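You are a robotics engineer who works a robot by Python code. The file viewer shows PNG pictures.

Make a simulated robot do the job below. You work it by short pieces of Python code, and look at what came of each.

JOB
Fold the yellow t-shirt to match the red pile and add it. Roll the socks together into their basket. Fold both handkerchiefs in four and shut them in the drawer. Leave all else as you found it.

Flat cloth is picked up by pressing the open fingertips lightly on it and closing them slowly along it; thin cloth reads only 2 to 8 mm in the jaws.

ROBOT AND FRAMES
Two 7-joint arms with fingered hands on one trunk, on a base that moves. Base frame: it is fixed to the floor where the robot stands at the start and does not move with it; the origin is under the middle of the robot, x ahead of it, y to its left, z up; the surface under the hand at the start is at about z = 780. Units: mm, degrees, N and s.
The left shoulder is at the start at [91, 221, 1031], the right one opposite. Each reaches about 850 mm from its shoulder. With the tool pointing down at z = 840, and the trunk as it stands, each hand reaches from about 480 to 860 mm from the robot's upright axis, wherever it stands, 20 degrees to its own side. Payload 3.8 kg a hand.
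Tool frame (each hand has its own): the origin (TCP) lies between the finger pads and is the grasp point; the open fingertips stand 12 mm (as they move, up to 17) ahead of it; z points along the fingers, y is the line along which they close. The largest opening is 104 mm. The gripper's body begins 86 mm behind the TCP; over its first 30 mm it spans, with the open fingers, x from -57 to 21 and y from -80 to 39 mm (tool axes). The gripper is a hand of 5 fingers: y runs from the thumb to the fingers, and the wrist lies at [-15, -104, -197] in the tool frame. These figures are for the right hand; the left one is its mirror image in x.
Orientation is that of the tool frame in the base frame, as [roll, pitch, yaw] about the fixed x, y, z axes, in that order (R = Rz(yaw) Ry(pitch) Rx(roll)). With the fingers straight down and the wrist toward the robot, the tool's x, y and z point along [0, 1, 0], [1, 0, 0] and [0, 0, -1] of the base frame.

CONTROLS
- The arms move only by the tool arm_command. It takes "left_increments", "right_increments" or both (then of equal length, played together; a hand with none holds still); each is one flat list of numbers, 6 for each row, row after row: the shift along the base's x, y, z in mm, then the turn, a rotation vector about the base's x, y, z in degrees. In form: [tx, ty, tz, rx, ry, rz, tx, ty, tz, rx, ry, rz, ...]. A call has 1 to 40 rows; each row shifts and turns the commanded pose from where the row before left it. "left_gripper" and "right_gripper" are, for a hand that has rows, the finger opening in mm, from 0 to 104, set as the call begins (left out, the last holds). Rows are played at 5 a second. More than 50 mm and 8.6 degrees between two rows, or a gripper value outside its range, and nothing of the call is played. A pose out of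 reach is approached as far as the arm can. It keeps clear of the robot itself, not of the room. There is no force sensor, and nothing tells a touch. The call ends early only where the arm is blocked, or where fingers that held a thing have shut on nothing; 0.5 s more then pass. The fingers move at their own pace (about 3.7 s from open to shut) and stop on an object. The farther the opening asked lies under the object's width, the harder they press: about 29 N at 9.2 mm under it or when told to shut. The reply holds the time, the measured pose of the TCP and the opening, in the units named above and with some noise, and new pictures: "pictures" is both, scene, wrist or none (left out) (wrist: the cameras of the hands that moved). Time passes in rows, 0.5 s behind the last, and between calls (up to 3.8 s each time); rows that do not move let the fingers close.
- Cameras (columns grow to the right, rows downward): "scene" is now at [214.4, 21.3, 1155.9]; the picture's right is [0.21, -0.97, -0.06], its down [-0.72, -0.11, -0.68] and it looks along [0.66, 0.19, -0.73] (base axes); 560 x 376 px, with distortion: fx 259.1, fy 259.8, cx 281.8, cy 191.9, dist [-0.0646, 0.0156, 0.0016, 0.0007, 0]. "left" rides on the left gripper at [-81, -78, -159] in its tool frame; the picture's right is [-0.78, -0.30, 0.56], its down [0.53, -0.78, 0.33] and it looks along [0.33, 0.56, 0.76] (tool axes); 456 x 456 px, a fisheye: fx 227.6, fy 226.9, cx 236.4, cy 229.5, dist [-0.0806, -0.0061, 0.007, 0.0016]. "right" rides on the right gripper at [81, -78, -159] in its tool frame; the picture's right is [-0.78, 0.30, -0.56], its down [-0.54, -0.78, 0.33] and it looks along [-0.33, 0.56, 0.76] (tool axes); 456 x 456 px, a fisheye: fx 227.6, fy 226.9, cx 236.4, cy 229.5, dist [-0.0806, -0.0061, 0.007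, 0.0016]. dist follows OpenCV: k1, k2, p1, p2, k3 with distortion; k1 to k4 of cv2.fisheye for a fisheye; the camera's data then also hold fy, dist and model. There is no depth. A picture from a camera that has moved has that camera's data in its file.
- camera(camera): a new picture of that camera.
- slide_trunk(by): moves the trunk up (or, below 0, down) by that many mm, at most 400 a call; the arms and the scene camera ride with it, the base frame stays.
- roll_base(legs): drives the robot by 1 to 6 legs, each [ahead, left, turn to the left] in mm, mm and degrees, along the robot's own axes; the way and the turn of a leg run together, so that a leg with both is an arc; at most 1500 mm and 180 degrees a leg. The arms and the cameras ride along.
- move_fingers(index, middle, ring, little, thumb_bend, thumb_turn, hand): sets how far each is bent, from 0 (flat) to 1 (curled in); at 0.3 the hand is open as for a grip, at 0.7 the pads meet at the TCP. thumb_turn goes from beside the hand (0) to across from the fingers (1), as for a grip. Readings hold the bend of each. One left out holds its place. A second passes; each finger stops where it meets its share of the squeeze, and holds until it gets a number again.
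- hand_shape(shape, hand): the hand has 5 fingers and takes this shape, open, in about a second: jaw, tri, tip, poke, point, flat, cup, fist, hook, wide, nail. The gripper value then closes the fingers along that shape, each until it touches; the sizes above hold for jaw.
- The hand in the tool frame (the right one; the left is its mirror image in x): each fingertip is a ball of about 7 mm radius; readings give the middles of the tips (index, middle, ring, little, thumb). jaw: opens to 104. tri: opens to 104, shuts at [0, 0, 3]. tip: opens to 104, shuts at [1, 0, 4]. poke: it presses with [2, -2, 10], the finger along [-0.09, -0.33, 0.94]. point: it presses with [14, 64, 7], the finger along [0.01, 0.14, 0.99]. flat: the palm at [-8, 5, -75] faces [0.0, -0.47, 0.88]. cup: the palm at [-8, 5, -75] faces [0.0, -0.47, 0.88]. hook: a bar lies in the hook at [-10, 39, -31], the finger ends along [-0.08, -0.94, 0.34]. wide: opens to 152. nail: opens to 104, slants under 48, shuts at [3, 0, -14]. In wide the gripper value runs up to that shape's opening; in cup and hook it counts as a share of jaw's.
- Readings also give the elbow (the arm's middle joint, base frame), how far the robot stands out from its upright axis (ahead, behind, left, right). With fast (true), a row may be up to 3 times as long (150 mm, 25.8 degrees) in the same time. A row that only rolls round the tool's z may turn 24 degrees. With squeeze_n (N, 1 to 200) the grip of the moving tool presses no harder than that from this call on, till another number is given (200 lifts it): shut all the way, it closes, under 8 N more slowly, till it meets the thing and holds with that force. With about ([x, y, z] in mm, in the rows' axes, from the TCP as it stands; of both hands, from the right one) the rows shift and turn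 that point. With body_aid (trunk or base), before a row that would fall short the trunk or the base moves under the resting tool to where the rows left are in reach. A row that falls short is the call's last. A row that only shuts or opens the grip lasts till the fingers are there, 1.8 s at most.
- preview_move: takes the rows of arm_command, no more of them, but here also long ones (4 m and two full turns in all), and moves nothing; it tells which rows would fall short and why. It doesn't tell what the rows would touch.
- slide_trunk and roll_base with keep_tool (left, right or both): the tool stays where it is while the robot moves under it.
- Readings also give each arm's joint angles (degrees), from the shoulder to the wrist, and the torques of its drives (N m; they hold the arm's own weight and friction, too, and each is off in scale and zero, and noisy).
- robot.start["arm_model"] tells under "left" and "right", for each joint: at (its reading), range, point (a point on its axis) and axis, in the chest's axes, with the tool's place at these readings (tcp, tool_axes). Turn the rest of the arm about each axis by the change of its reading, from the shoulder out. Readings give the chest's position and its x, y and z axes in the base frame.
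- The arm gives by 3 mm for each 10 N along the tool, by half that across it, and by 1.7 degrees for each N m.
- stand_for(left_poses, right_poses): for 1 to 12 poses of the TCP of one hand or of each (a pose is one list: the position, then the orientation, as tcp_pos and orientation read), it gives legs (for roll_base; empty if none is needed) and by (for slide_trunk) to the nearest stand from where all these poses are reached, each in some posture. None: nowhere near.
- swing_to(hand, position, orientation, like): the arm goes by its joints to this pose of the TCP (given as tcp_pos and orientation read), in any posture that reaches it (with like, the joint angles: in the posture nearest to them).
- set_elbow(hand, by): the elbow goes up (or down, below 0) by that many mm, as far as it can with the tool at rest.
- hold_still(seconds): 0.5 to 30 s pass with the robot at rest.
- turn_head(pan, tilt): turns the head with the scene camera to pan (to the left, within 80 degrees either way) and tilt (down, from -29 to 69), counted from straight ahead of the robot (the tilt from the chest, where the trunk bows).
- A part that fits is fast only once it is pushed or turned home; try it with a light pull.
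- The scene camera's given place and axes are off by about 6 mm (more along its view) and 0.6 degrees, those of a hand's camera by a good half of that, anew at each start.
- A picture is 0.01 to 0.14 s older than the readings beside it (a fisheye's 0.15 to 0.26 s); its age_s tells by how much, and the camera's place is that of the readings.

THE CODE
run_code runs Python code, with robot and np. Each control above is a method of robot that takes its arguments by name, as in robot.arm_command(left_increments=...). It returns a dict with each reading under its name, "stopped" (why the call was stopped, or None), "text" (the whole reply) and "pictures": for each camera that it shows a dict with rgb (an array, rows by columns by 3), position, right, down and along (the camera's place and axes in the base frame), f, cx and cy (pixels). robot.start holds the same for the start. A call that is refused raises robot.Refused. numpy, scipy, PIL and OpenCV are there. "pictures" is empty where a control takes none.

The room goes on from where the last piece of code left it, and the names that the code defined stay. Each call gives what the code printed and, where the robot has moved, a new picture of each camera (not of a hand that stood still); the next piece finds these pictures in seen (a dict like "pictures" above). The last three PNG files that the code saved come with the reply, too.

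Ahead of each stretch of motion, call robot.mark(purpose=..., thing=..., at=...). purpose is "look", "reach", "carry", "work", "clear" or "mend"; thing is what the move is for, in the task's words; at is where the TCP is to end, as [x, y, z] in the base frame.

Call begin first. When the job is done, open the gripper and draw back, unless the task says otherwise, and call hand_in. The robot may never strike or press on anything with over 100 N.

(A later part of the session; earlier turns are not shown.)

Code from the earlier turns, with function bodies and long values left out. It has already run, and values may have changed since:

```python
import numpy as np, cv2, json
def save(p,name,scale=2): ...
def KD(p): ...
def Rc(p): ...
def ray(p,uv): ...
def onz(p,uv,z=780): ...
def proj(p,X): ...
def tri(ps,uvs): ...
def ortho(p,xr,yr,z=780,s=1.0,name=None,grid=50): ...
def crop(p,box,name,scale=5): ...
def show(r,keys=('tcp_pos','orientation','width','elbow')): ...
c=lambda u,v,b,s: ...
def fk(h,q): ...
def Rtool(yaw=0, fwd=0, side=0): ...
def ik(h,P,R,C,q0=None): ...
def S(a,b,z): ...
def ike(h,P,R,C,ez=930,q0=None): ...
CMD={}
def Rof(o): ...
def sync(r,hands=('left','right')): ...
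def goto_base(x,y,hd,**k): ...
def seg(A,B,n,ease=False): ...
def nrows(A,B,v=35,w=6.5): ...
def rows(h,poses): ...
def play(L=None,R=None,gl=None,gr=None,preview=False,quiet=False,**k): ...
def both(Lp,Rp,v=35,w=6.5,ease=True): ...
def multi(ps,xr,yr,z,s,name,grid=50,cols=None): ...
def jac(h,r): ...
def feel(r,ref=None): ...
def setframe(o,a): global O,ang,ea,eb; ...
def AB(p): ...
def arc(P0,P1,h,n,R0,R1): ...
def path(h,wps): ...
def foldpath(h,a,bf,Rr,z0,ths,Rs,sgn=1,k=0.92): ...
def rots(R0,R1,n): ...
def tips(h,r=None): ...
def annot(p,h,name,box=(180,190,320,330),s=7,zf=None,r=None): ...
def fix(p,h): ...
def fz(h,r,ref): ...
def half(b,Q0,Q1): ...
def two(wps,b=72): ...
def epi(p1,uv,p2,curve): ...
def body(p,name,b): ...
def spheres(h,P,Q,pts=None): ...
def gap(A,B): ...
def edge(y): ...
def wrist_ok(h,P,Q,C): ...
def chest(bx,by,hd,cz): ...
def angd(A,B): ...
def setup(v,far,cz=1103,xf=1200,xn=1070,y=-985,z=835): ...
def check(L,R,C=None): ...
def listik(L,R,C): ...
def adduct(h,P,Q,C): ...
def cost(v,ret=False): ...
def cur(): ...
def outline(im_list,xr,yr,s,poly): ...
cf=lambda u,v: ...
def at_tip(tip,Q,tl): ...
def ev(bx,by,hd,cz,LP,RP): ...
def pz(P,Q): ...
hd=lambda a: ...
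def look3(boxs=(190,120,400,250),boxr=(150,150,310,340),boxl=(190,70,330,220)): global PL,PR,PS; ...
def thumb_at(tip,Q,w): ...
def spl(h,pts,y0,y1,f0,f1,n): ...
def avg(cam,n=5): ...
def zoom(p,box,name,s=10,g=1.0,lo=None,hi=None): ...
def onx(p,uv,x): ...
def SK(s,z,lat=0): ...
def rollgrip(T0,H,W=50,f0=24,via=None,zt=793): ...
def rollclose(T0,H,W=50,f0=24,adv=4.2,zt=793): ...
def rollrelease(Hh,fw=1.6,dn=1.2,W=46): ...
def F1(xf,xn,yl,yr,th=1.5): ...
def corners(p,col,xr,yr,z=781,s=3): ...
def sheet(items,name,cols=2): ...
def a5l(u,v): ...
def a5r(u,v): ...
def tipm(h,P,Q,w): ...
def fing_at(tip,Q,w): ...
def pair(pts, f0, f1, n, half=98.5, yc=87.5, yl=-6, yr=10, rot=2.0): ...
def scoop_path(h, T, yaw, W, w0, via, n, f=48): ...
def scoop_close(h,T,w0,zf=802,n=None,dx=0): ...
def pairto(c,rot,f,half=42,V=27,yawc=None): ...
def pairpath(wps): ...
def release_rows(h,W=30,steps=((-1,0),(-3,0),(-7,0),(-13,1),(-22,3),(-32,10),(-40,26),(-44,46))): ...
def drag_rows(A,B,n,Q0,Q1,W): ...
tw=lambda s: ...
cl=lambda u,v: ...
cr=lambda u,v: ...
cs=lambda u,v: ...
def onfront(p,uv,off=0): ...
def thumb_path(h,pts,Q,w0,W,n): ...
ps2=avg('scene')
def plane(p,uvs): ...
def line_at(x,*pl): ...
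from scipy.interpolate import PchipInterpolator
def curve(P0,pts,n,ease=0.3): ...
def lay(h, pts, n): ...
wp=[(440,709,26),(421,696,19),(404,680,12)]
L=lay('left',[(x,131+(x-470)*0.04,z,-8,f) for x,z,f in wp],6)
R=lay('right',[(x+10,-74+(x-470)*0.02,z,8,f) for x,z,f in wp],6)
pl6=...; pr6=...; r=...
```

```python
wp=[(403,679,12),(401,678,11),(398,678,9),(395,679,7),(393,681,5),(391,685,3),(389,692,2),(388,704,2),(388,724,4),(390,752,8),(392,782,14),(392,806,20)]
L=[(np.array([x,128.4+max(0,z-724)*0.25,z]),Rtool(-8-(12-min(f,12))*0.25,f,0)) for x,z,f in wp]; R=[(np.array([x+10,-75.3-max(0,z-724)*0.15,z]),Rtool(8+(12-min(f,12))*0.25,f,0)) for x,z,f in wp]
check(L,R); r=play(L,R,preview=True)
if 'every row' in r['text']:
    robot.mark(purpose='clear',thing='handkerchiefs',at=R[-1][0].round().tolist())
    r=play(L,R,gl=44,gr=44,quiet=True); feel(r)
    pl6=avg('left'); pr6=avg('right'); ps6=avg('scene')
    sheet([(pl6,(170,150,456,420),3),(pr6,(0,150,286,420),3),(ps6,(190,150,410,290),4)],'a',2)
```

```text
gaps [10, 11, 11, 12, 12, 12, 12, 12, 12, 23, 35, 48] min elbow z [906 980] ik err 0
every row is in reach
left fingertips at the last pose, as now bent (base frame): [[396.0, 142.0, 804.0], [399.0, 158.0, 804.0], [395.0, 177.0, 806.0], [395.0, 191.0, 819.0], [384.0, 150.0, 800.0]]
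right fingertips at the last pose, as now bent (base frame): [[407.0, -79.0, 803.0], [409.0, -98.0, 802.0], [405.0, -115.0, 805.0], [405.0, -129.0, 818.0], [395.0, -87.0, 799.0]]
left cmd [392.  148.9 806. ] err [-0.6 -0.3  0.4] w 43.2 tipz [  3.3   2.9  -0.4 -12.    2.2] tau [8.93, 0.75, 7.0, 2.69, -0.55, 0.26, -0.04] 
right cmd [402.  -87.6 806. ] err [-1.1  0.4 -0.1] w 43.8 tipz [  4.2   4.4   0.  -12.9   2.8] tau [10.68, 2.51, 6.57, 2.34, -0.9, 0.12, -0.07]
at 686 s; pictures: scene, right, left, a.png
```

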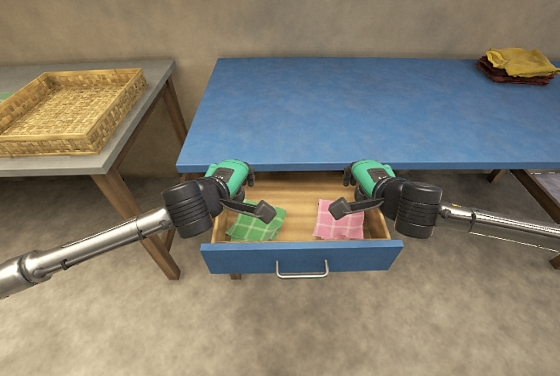

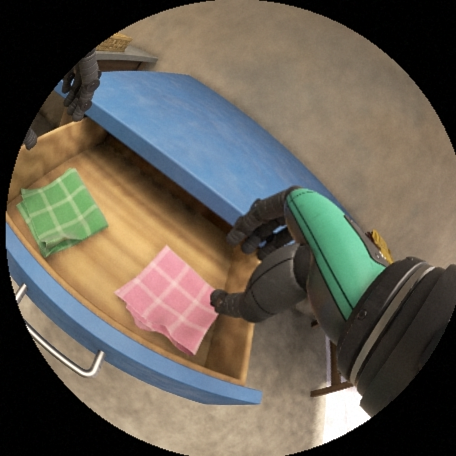

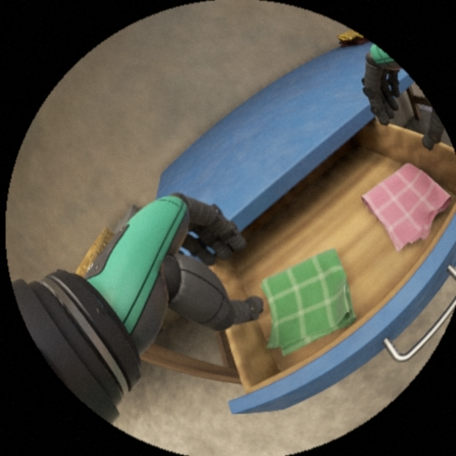

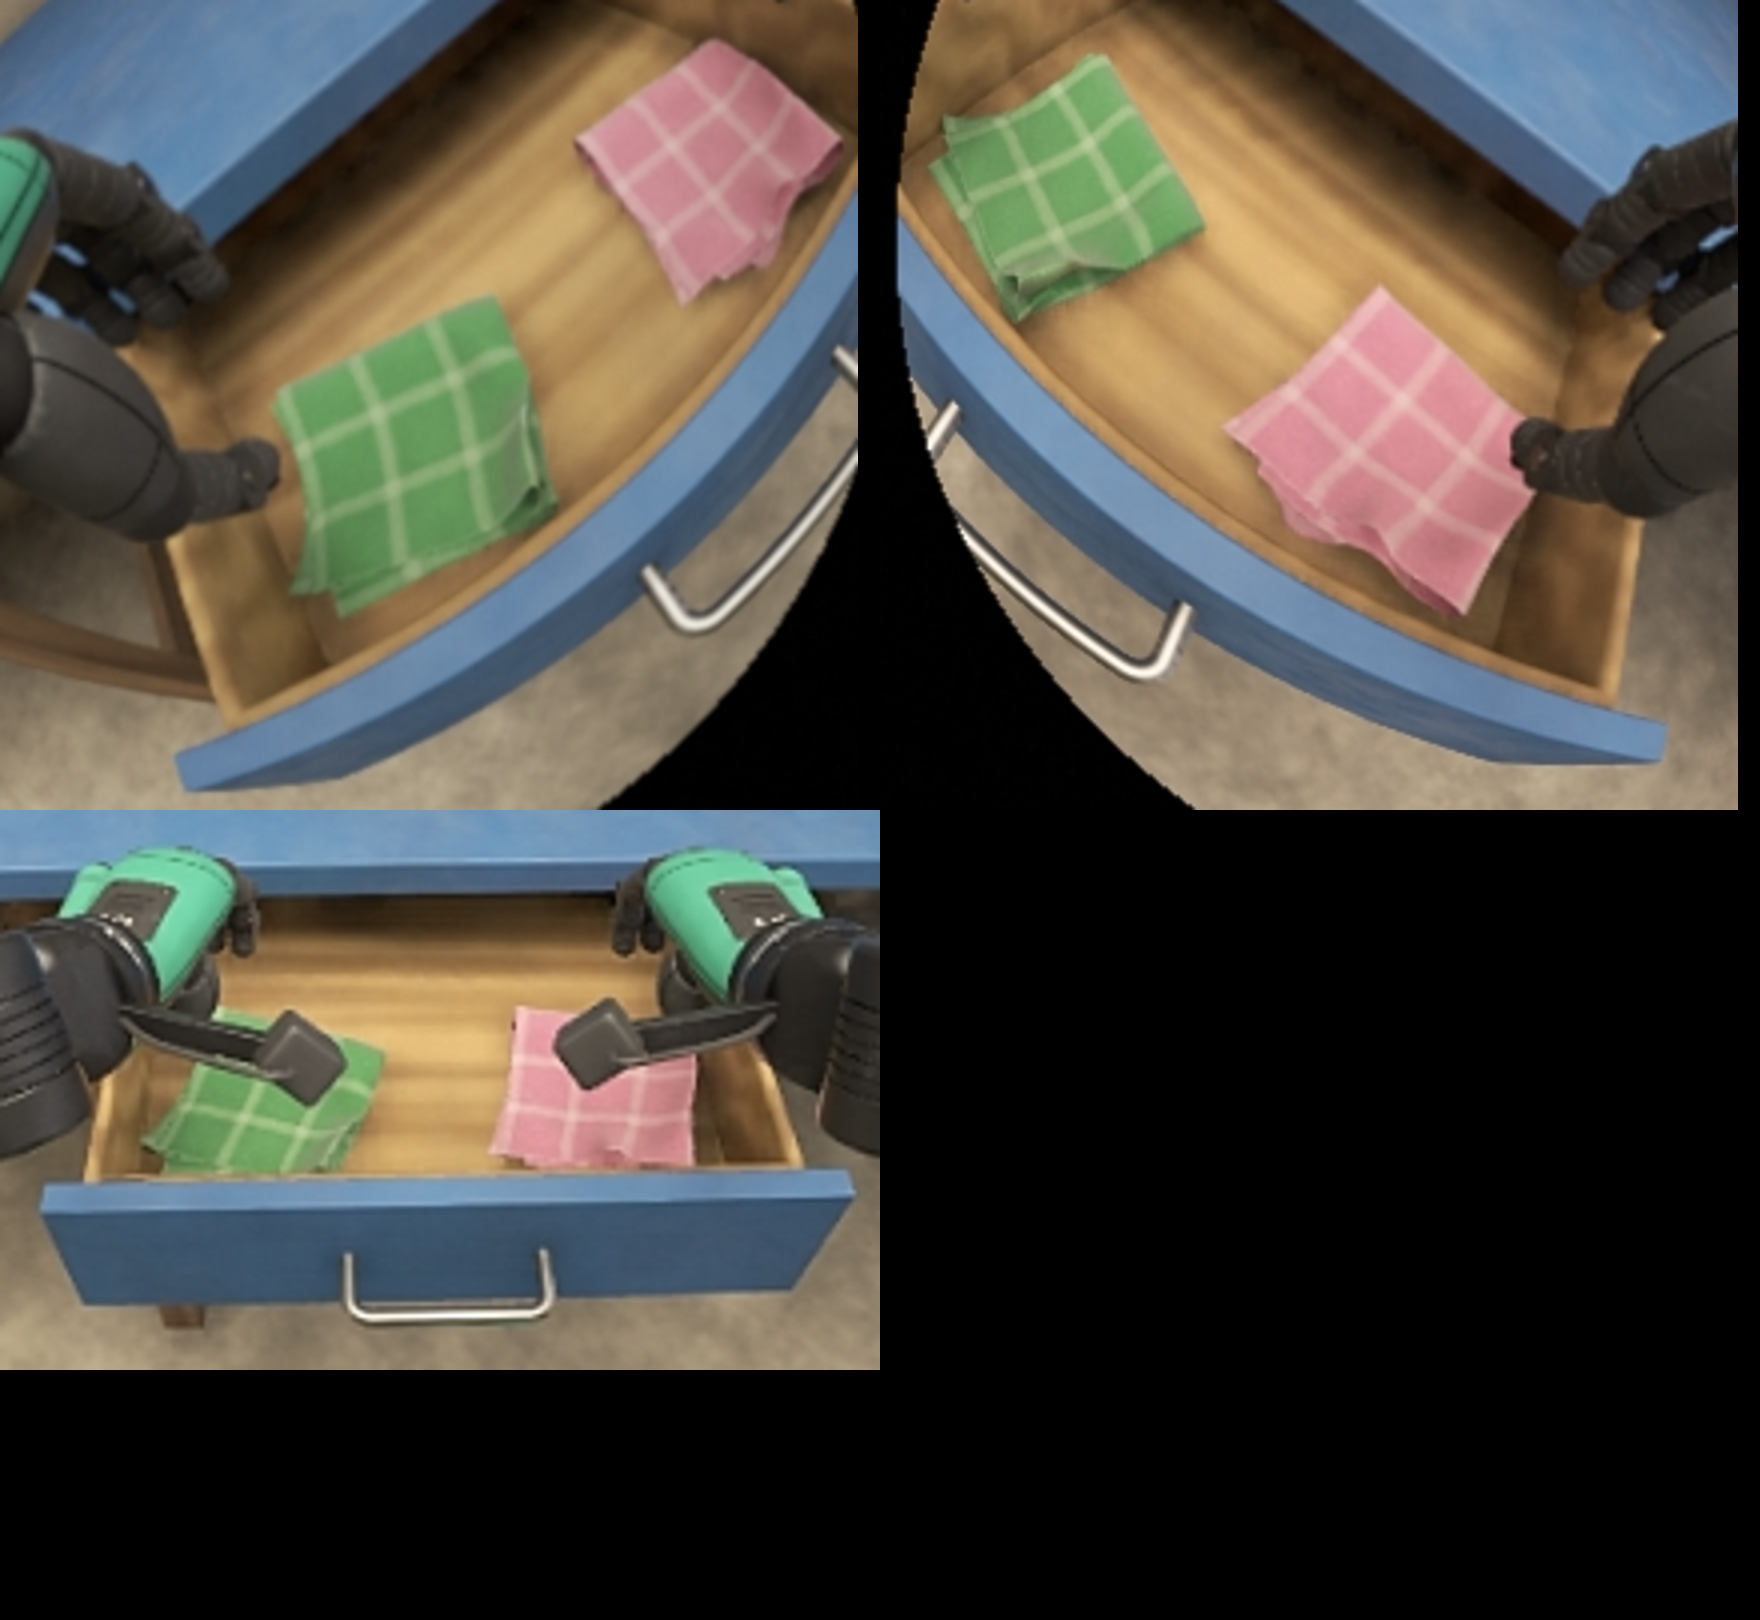

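```python
multi([pl6],(330,530),(20,240),650,4,'a',grid=20); multi([pr6],(330,530),(-190,30),650,4,'b',grid=20)
```

```text
at 686 s; pictures: a.png, b.png
```

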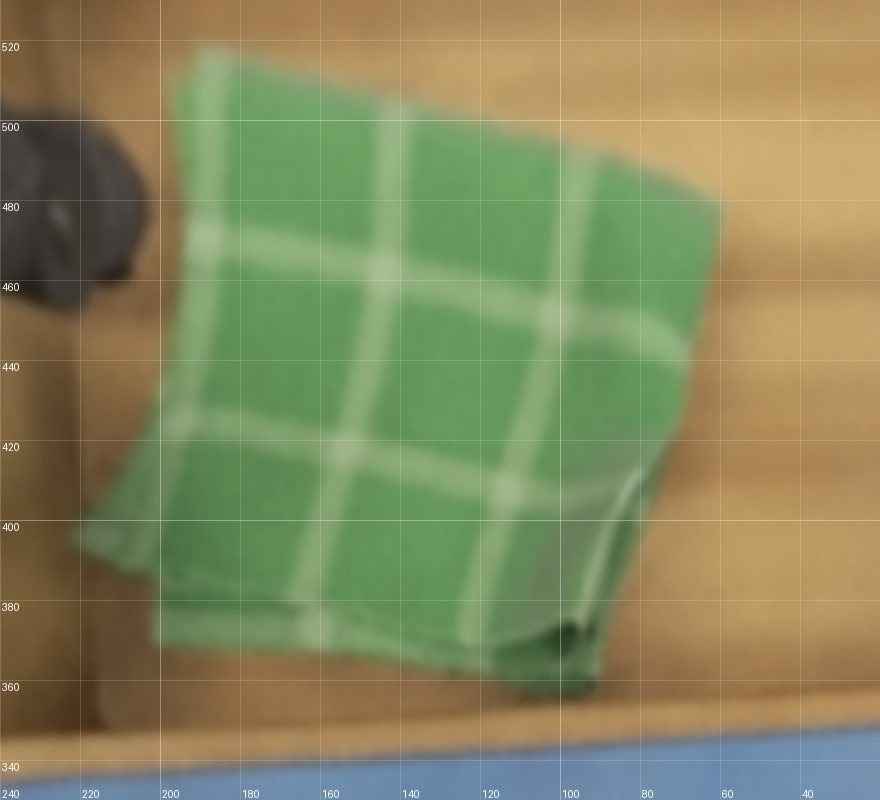

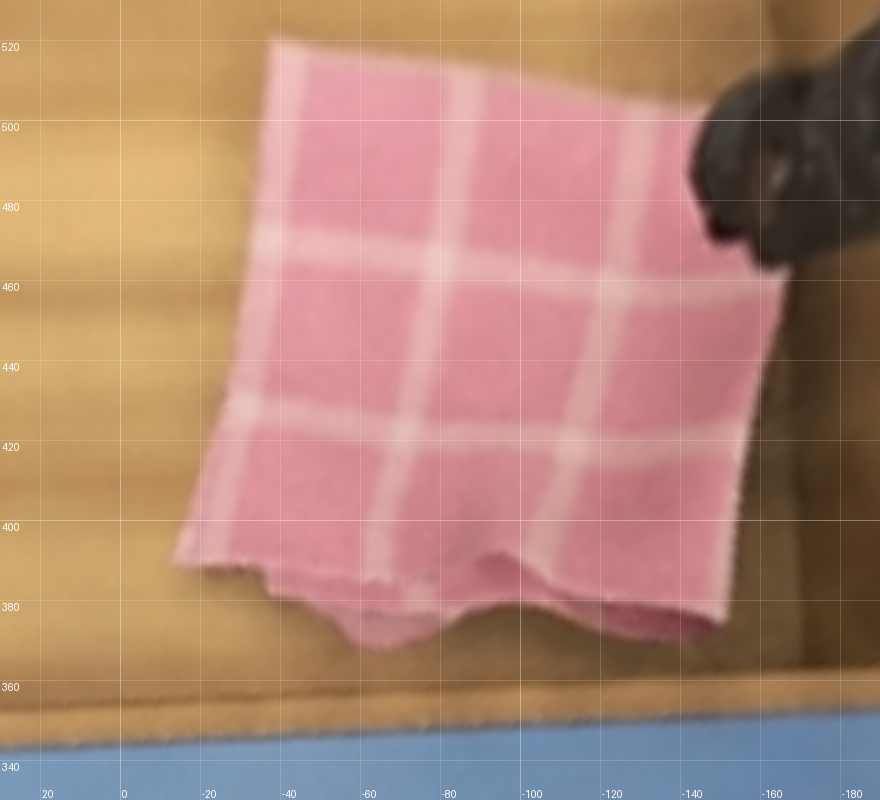

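```python
R=lay('right',[(330,-92,812,6,30),(262,-95,796,4,42),(240,-96,745,3,51),(243,-96,690,3,55),(254,-95,668,3,55)],13)
L=lay('left',[(385,185,845,-6,26),(360,235,880,-4,34)],10)
check(L,R); Qp=Rtool(3,55,0); Pp=R[-1][0]
r=play(L,R+[(Pp+hd(2.9)*d,Qp) for d in range(40,281,40)],preview=True)
for i,(p,q) in enumerate(R): print(i,p.round(),'th',(p+q@[0,-29.5,3]).round()[[0,2]],'fi',(p+q@[0,29.5,4]).round()[[0,2]],'little',(p+q@[-43,32,-12]).round())
print('panel outer',onz(pr6,(200,402),747),onz(pr6,(150,381),747))
```

```text
gaps [56, 70, 86, 106, 130, 154, 175, 200, 226, 247, 265, 281, 291] min elbow z [950 905] ik err 2
right hand would fall short: row 11, 12, 13 (row 11: the arm would meet the robot's body; short by 6.0 mm and 0.0 degrees; another posture of the arm reaches the last pose; with body_aid the robot looks for a place from which the rows are in reach)
left fingertips at the last pose, as now bent (base frame): [[385.0, 227.0, 894.0], [386.0, 244.0, 894.0], [386.0, 261.0, 897.0], [381.0, 277.0, 908.0], [336.0, 237.0, 861.0]]
right fingertips at the last pose, as now bent (base frame): [[552.0, -74.0, 689.0], [553.0, -91.0, 689.0], [550.0, -108.0, 692.0], [542.0, -123.0, 702.0], [518.0, -81.0, 642.0]]
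0 [381. -89. 810.] th [355. 796.] fi [409. 818.] little [ 411. -128.  833.]
1 [359. -90. 812.] th [334. 796.] fi [387. 821.] little [ 388. -130.  836.]
2 [338. -92. 812.] th [314. 795.] fi [366. 823.] little [ 365. -132.  838.]
3 [316. -93. 811.] th [293. 793.] fi [343. 824.] little [ 341. -133.  838.]
4 [293. -94. 807.] th [271. 788.] fi [319. 821.] little [ 315. -135.  836.]
5 [272. -95. 801.] th [251. 780.] fi [297. 817.] little [ 292. -136.  831.]
6 [258. -95. 792.] th [239. 770.] fi [282. 810.] little [ 276. -137.  823.]
7 [247. -96. 774.] th [229. 750.] fi [270. 793.] little [ 262. -138.  805.]
8 [240. -96. 751.] th [224. 726.] fi [262. 771.] little [ 254. -138.  783.]
9 [240. -96. 730.] th [225. 704.] fi [261. 751.] little [ 252. -138.  762.]
10 [241. -96. 708.] th [227. 682.] fi [262. 729.] little [ 252. -138.  741.]
11 [244. -96. 687.] th [229. 661.] fi [264. 709.] little [ 254. -138.  720.]
12 [254. -95. 668.] th [240. 642.] fi [274. 690.] little [ 265. -137.  701.]
panel outer [[ 289.94980577 -127.17416162  747.        ]] [[290.36777514 -78.2244137  747.        ]]
at 686 s; pictures: scene
```

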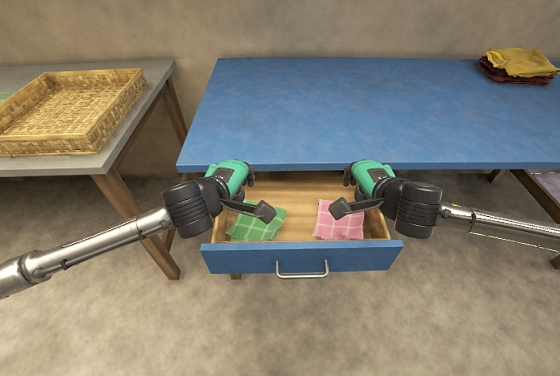

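```python
R=lay('right',[(330,-95,812,7,28),(268,-102,796,6,36),(246,-106,750,6,41),(246,-107,708,6,43),(252,-107,688,6,44)],12)
Pp=R[-1][0]
ds=[8,20,42,72,104,136,168,198,222,240,250]
Rp=[(Pp+hd(2.9)*d+[0,0,-16*min(1,d/160)],Rtool(6-3*min(1,d/160),44+11*min(1,d/160),0)) for d in ds]
r=play(L,R+Rp,preview=True)
for i,(p,q) in enumerate(R+Rp): print(i,p.round(),'th',(p+q@[0,-29.5,3]).round()[[0,2]],'fi',(p+q@[-11,29.5,4]).round())
```

```text
every row is in reach
left fingertips at the last pose, as now bent (base frame): [[385.0, 227.0, 894.0], [386.0, 244.0, 894.0], [386.0, 261.0, 897.0], [381.0, 277.0, 908.0], [336.0, 237.0, 861.0]]
right fingertips at the last pose, as now bent (base frame): [[521.0, -87.0, 693.0], [522.0, -104.0, 693.0], [519.0, -121.0, 696.0], [511.0, -137.0, 706.0], [486.0, -95.0, 646.0]]
0 [381. -90. 810.] th [355. 796.] fi [411. -97. 817.]
1 [360. -92. 812.] th [335. 797.] fi [390. -99. 820.]
2 [340. -94. 812.] th [315. 796.] fi [ 369. -101.  822.]
3 [319. -96. 811.] th [295. 794.] fi [ 347. -104.  822.]
4 [296. -99. 807.] th [273. 789.] fi [ 324. -107.  820.]
5 [ 276. -101.  800.] th [254. 781.] fi [ 304. -109.  814.]
6 [ 262. -103.  791.] th [241. 771.] fi [ 289. -111.  805.]
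7 [ 251. -105.  772.] th [230. 751.] fi [ 277. -113.  787.]
8 [ 246. -106.  750.] th [226. 728.] fi [ 272. -114.  766.]
9 [ 246. -107.  729.] th [226. 707.] fi [ 272. -115.  746.]
10 [ 246. -107.  708.] th [227. 686.] fi [ 271. -115.  725.]
11 [ 252. -107.  688.] th [233. 665.] fi [ 277. -115.  706.]
12 [ 260. -107.  687.] th [241. 664.] fi [ 285. -115.  705.]
13 [ 272. -106.  686.] th [253. 663.] fi [ 297. -115.  704.]
14 [ 294. -105.  684.] th [276. 660.] fi [ 318. -114.  703.]
15 [ 324. -103.  681.] th [307. 657.] fi [ 347. -113.  700.]
16 [ 356. -102.  678.] th [340. 653.] fi [ 378. -111.  698.]
17 [ 388. -100.  674.] th [373. 649.] fi [ 409. -110.  696.]
18 [420. -99. 672.] th [405. 646.] fi [ 441. -108.  694.]
19 [450. -97. 672.] th [435. 646.] fi [ 470. -107.  694.]
20 [474. -96. 672.] th [459. 646.] fi [ 494. -106.  694.]
21 [492. -95. 672.] th [477. 646.] fi [ 512. -105.  694.]
22 [502. -94. 672.] th [487. 646.] fi [ 522. -104.  694.]
at 686 s; pictures: scene
```

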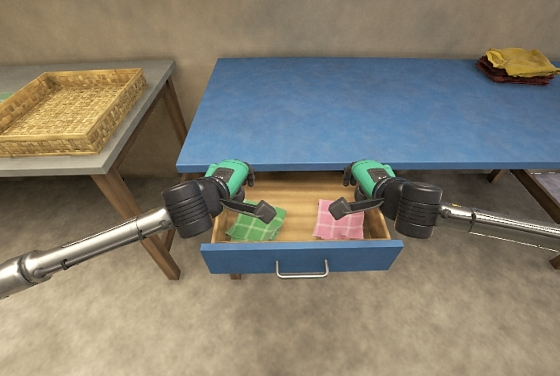

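```python
Rp=[(Pp+hd(2.9)*d+[0,0,-9*min(1,d/160)],Rtool(6-3*min(1,d/160),44+11*min(1,d/160),0)) for d in ds]
robot.mark(purpose='reach',thing='drawer',at=Pp.round().tolist())
r=play(L,R,quiet=True)
if not r['stopped']:
    robot.mark(purpose='work',thing='drawer',at=(Rp[-1][0]+[12,0,0]).round().tolist())
    r=play(R=Rp,quiet=True); ref=dict(r); feel(r)
pr7=avg('right'); ps7=avg('scene'); pl7=avg('left')
sheet([(pr7,(40,60,380,400),3),(ps7,(200,130,400,270),4)],'a',2)
```

```text
left cmd [360. 235. 880.] err [-1.   0.3  0.1] w 43.2 tipz [  3.3   2.9  -0.4 -12.    2.2] tau [6.21, 3.96, 6.98, 2.2, -0.65, 0.22, 0.08] 
right cmd [501.7 -94.4 679. ] err [-1.7  0.6  0.1] w 42.9 tipz [  4.2   4.4   0.  -12.9   2.8] tau [13.64, 4.04, 6.15, 1.64, -0.65, -1.19, -0.05]
at 691 s; pictures: scene, right, left
```

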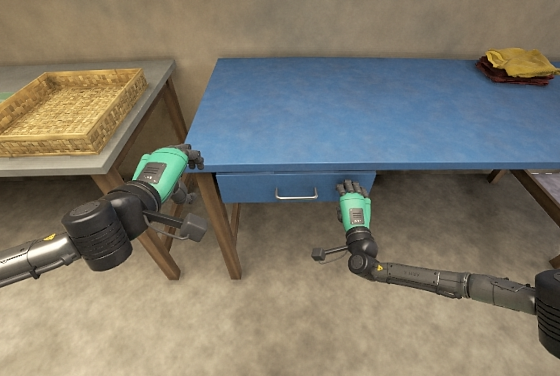

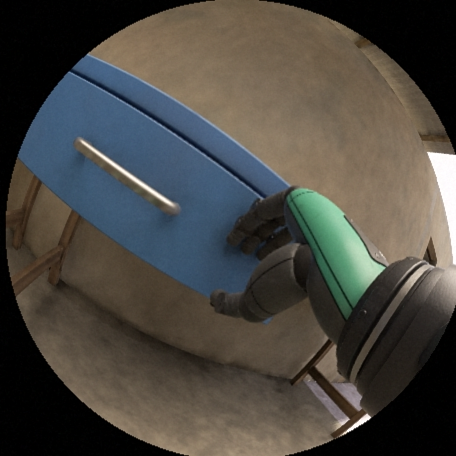

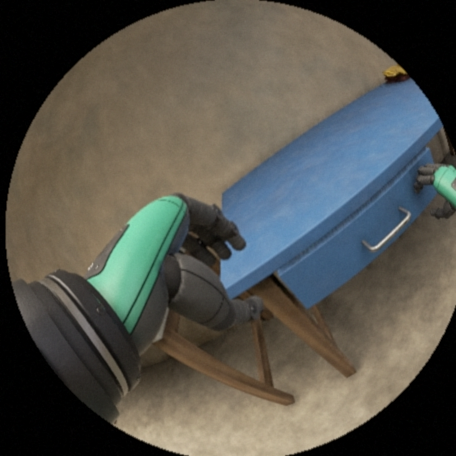

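```python
def barpos(p):
    g=p['rgb'].astype(float)[:,:,0]; prof=g[186:204,284:310].mean(1); prof=prof-prof.min(); k=prof.argmax(); s=slice(max(0,k-1),k+2); v=186+(prof[s]*np.arange(len(prof))[s]).sum()/prof[s].sum()
    return round(v,2),onz(p,(297,v),689)[0].round(1)
print(barpos(ps2),barpos(ps7),ps2['position'],ps7['position'])
sheet([(ps2,(230,150,390,215),6),(ps7,(230,150,390,215),6)],'a',1)
```

```text
(np.float64(193.71), array([498.9,  22.9, 689. ])) (np.float64(197.31), array([486.4,  23.1, 689. ])) [  20.2   49.7 1222.3] [  19.    50.  1222.9]
at 691 s; pictures: a.png
```

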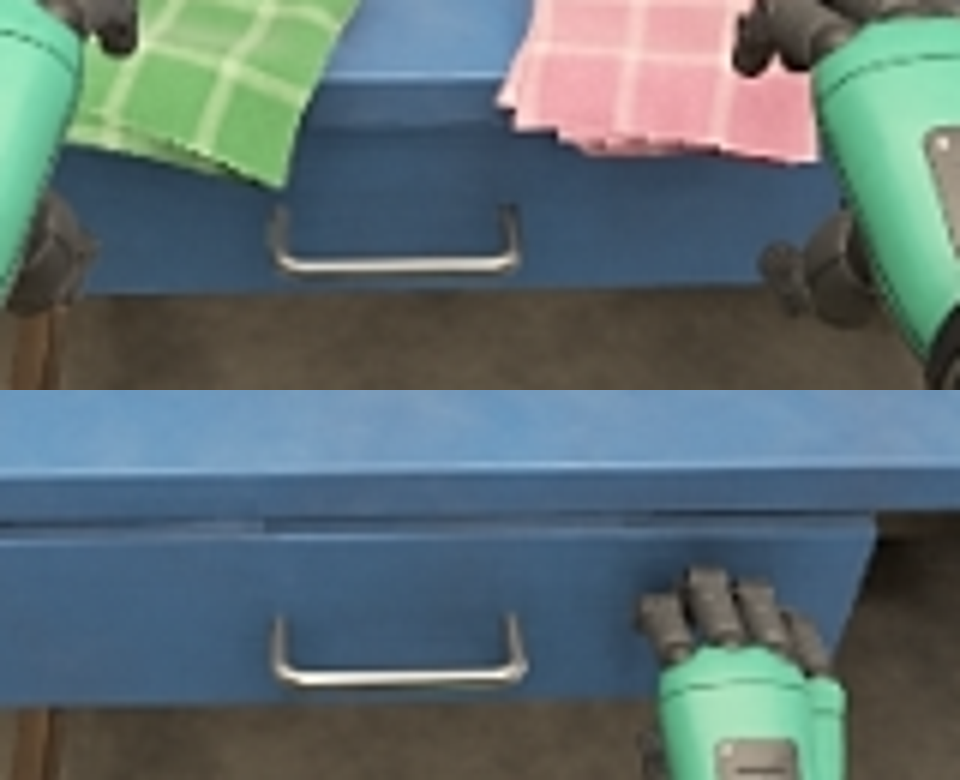

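```python
P0,Q0=CMD['right']
r=play(R=[(P0+hd(2.9)*d,Q0) for d in(5,10,13.5,16)],quiet=True); feel(r,ref)
ps7=avg('scene'); print(barpos(ps2),barpos(ps7))
sheet([(ps2,(230,150,390,215),6),(ps7,(230,150,390,215),6)],'a',1)
```

```text
left cmd [360. 235. 880.] err [-1.8  0.   0.6] w 43.2 tipz [  3.3   2.9  -0.4 -12.    2.2] tau [6.07, 3.08, 6.61, 2.16, -0.68, 0.18, -0.01] F~[-1.   0.7  0.8]
right cmd [517.7 -93.5 679. ] err [-3.3  0.2  1.1] w 43.5 tipz [  3.7   3.3   0.  -12.9   2.8] tau [13.92, 2.94, 5.87, 0.96, -0.56, -0.82, -0.04] F~[-4.  -1.5  2.4]
(np.float64(193.71), array([498.9,  22.9, 689. ])) (np.float64(193.97), array([498.8,  22.8, 689. ]))
at 693 s; pictures: scene, right, a.png
```

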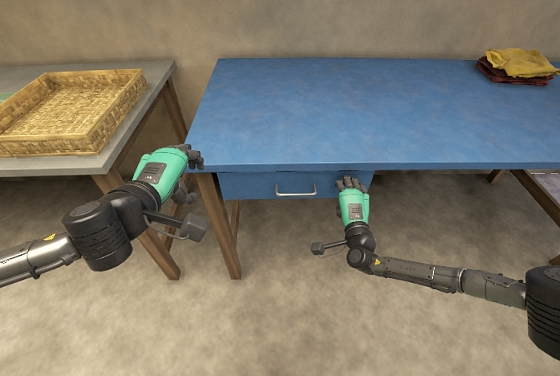

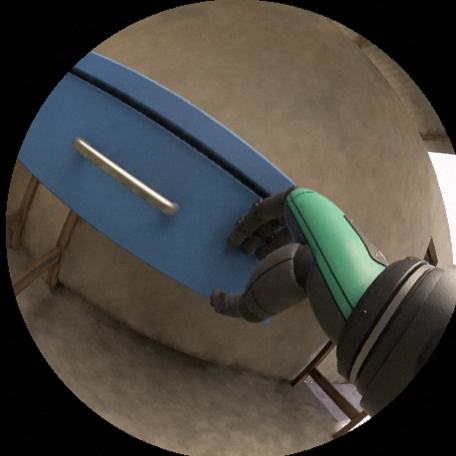

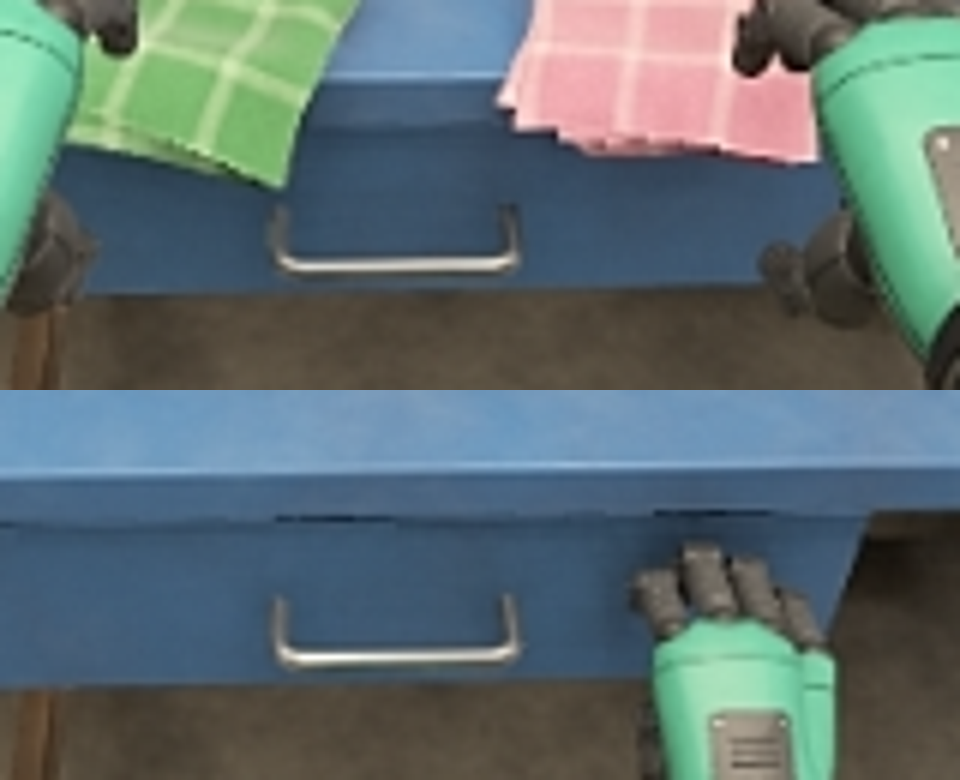

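```python
R=lay('right',[(480,-98,684,3,54),(420,-115,730,4,48),(378,-140,810,5,40),(368,-152,870,6,35)],11)
L=seg(CMD['left'],(CMD['left'][0]+[-10,0,0],CMD['left'][1]),11)
check(L,R); r=play(L,R,preview=True)
if 'every row' in r['text']:
    robot.mark(purpose='clear',thing='drawer',at=R[-1][0].round().tolist())
    r=play(L,R,gl=100,gr=100)
ps8=avg('scene'); print(barpos(ps8))
sheet([(ps8,(160,30,560,230),4)],'a',1)
```

```text
gaps [267, 264, 249, 233, 220, 208, 199, 192, 188, 187, 189] min elbow z [1007  923] ik err 0
every row is in reach
left fingertips at the last pose, as now bent (base frame): [[375.0, 227.0, 894.0], [376.0, 244.0, 894.0], [376.0, 261.0, 897.0], [371.0, 277.0, 908.0], [326.0, 237.0, 861.0]]
right fingertips at the last pose, as now bent (base frame): [[392.0, -143.0, 883.0], [393.0, -160.0, 883.0], [394.0, -177.0, 886.0], [391.0, -193.0, 899.0], [345.0, -154.0, 850.0]]
t 695.4 stopped: None
  left [349.6, 235.0, 880.2] [145.9, 0.2, 85.7] 96.0 [-26.1, 538.8, 1012.0]
  right [367.0, -151.7, 870.1] [145.1, 0.0, 96.2] 97.4 [-2.1, -453.8, 1061.2]
  base [-157.3, 43.7, 1.7] chest [-130.0, 45.3, 1104.0] [-179.0, 278.0]
(np.float64(194.08), array([498.7,  22.9, 689. ]))
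at 695 s; pictures: scene, right, left, a.png
```

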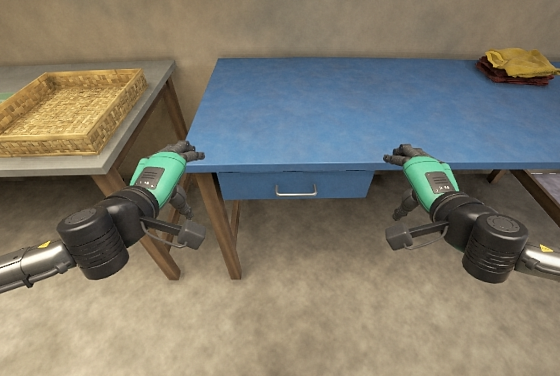

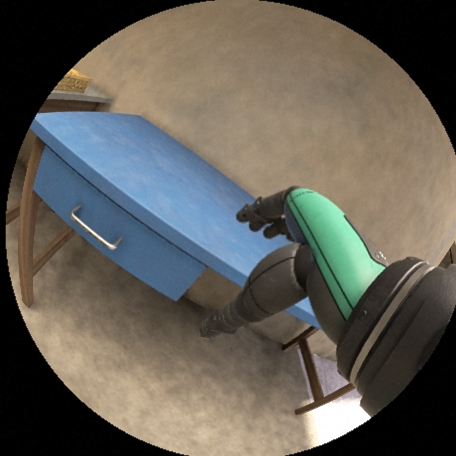

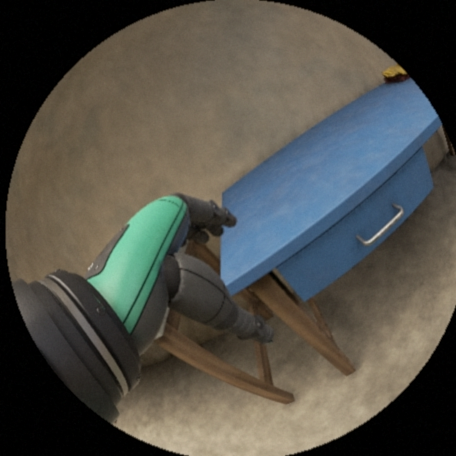

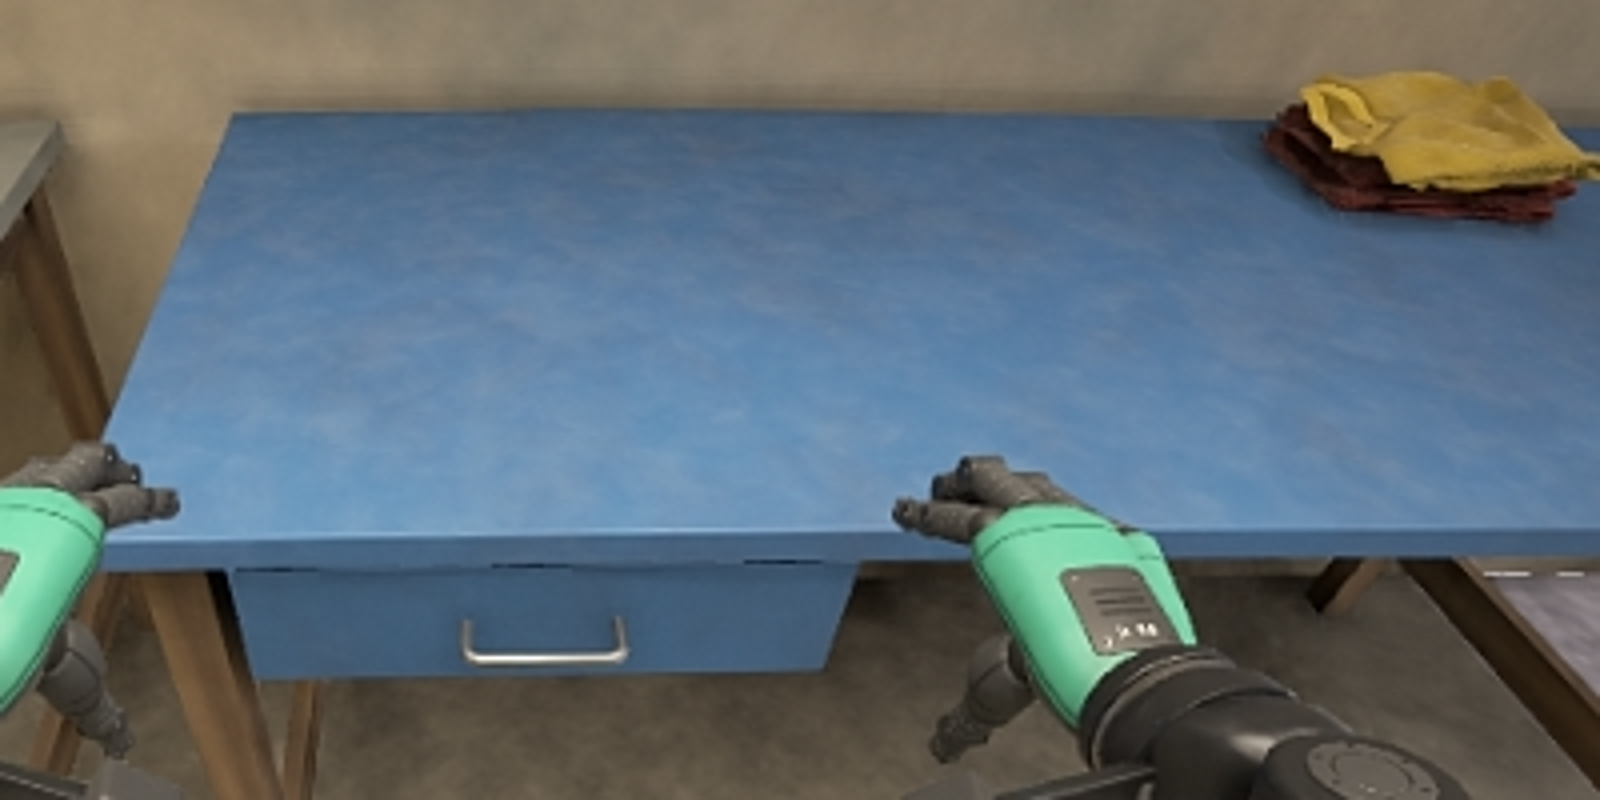

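```python
robot.mark(purpose='look',thing='socks in their basket and the shirt on the pile',at=CMD['right'][0].round().tolist())
r=robot.turn_head(pan=-45,tilt=22)
ps9=avg('scene',8)
sheet([(ps9,(130,70,430,240),6)],'a',1)
```

```text
at 697 s; pictures: scene, a.png
```

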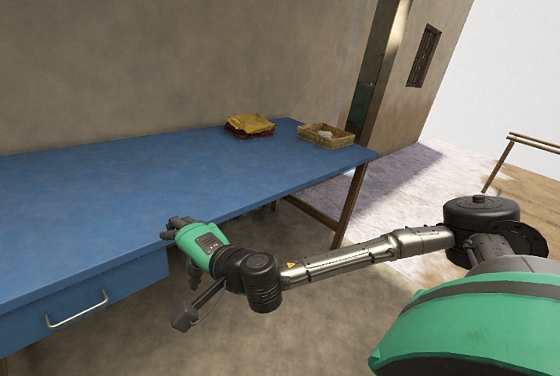

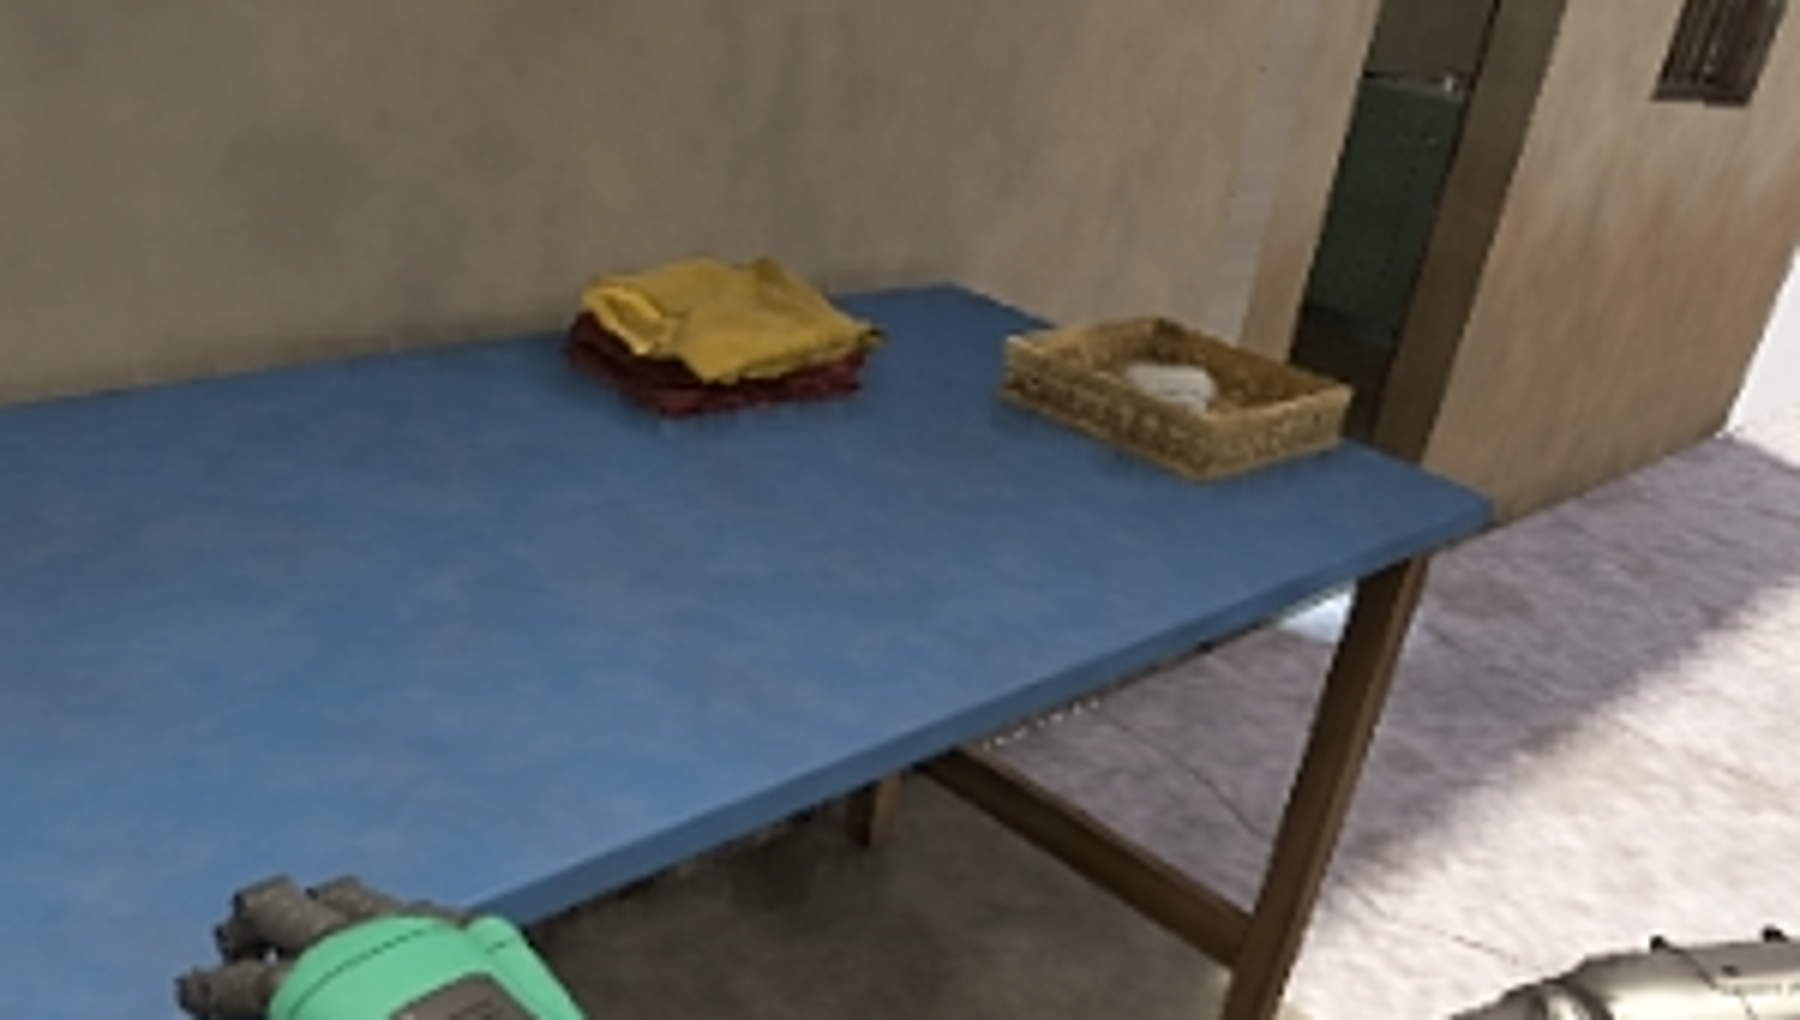

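Request:
hand_in()

```text
Handed in.
```

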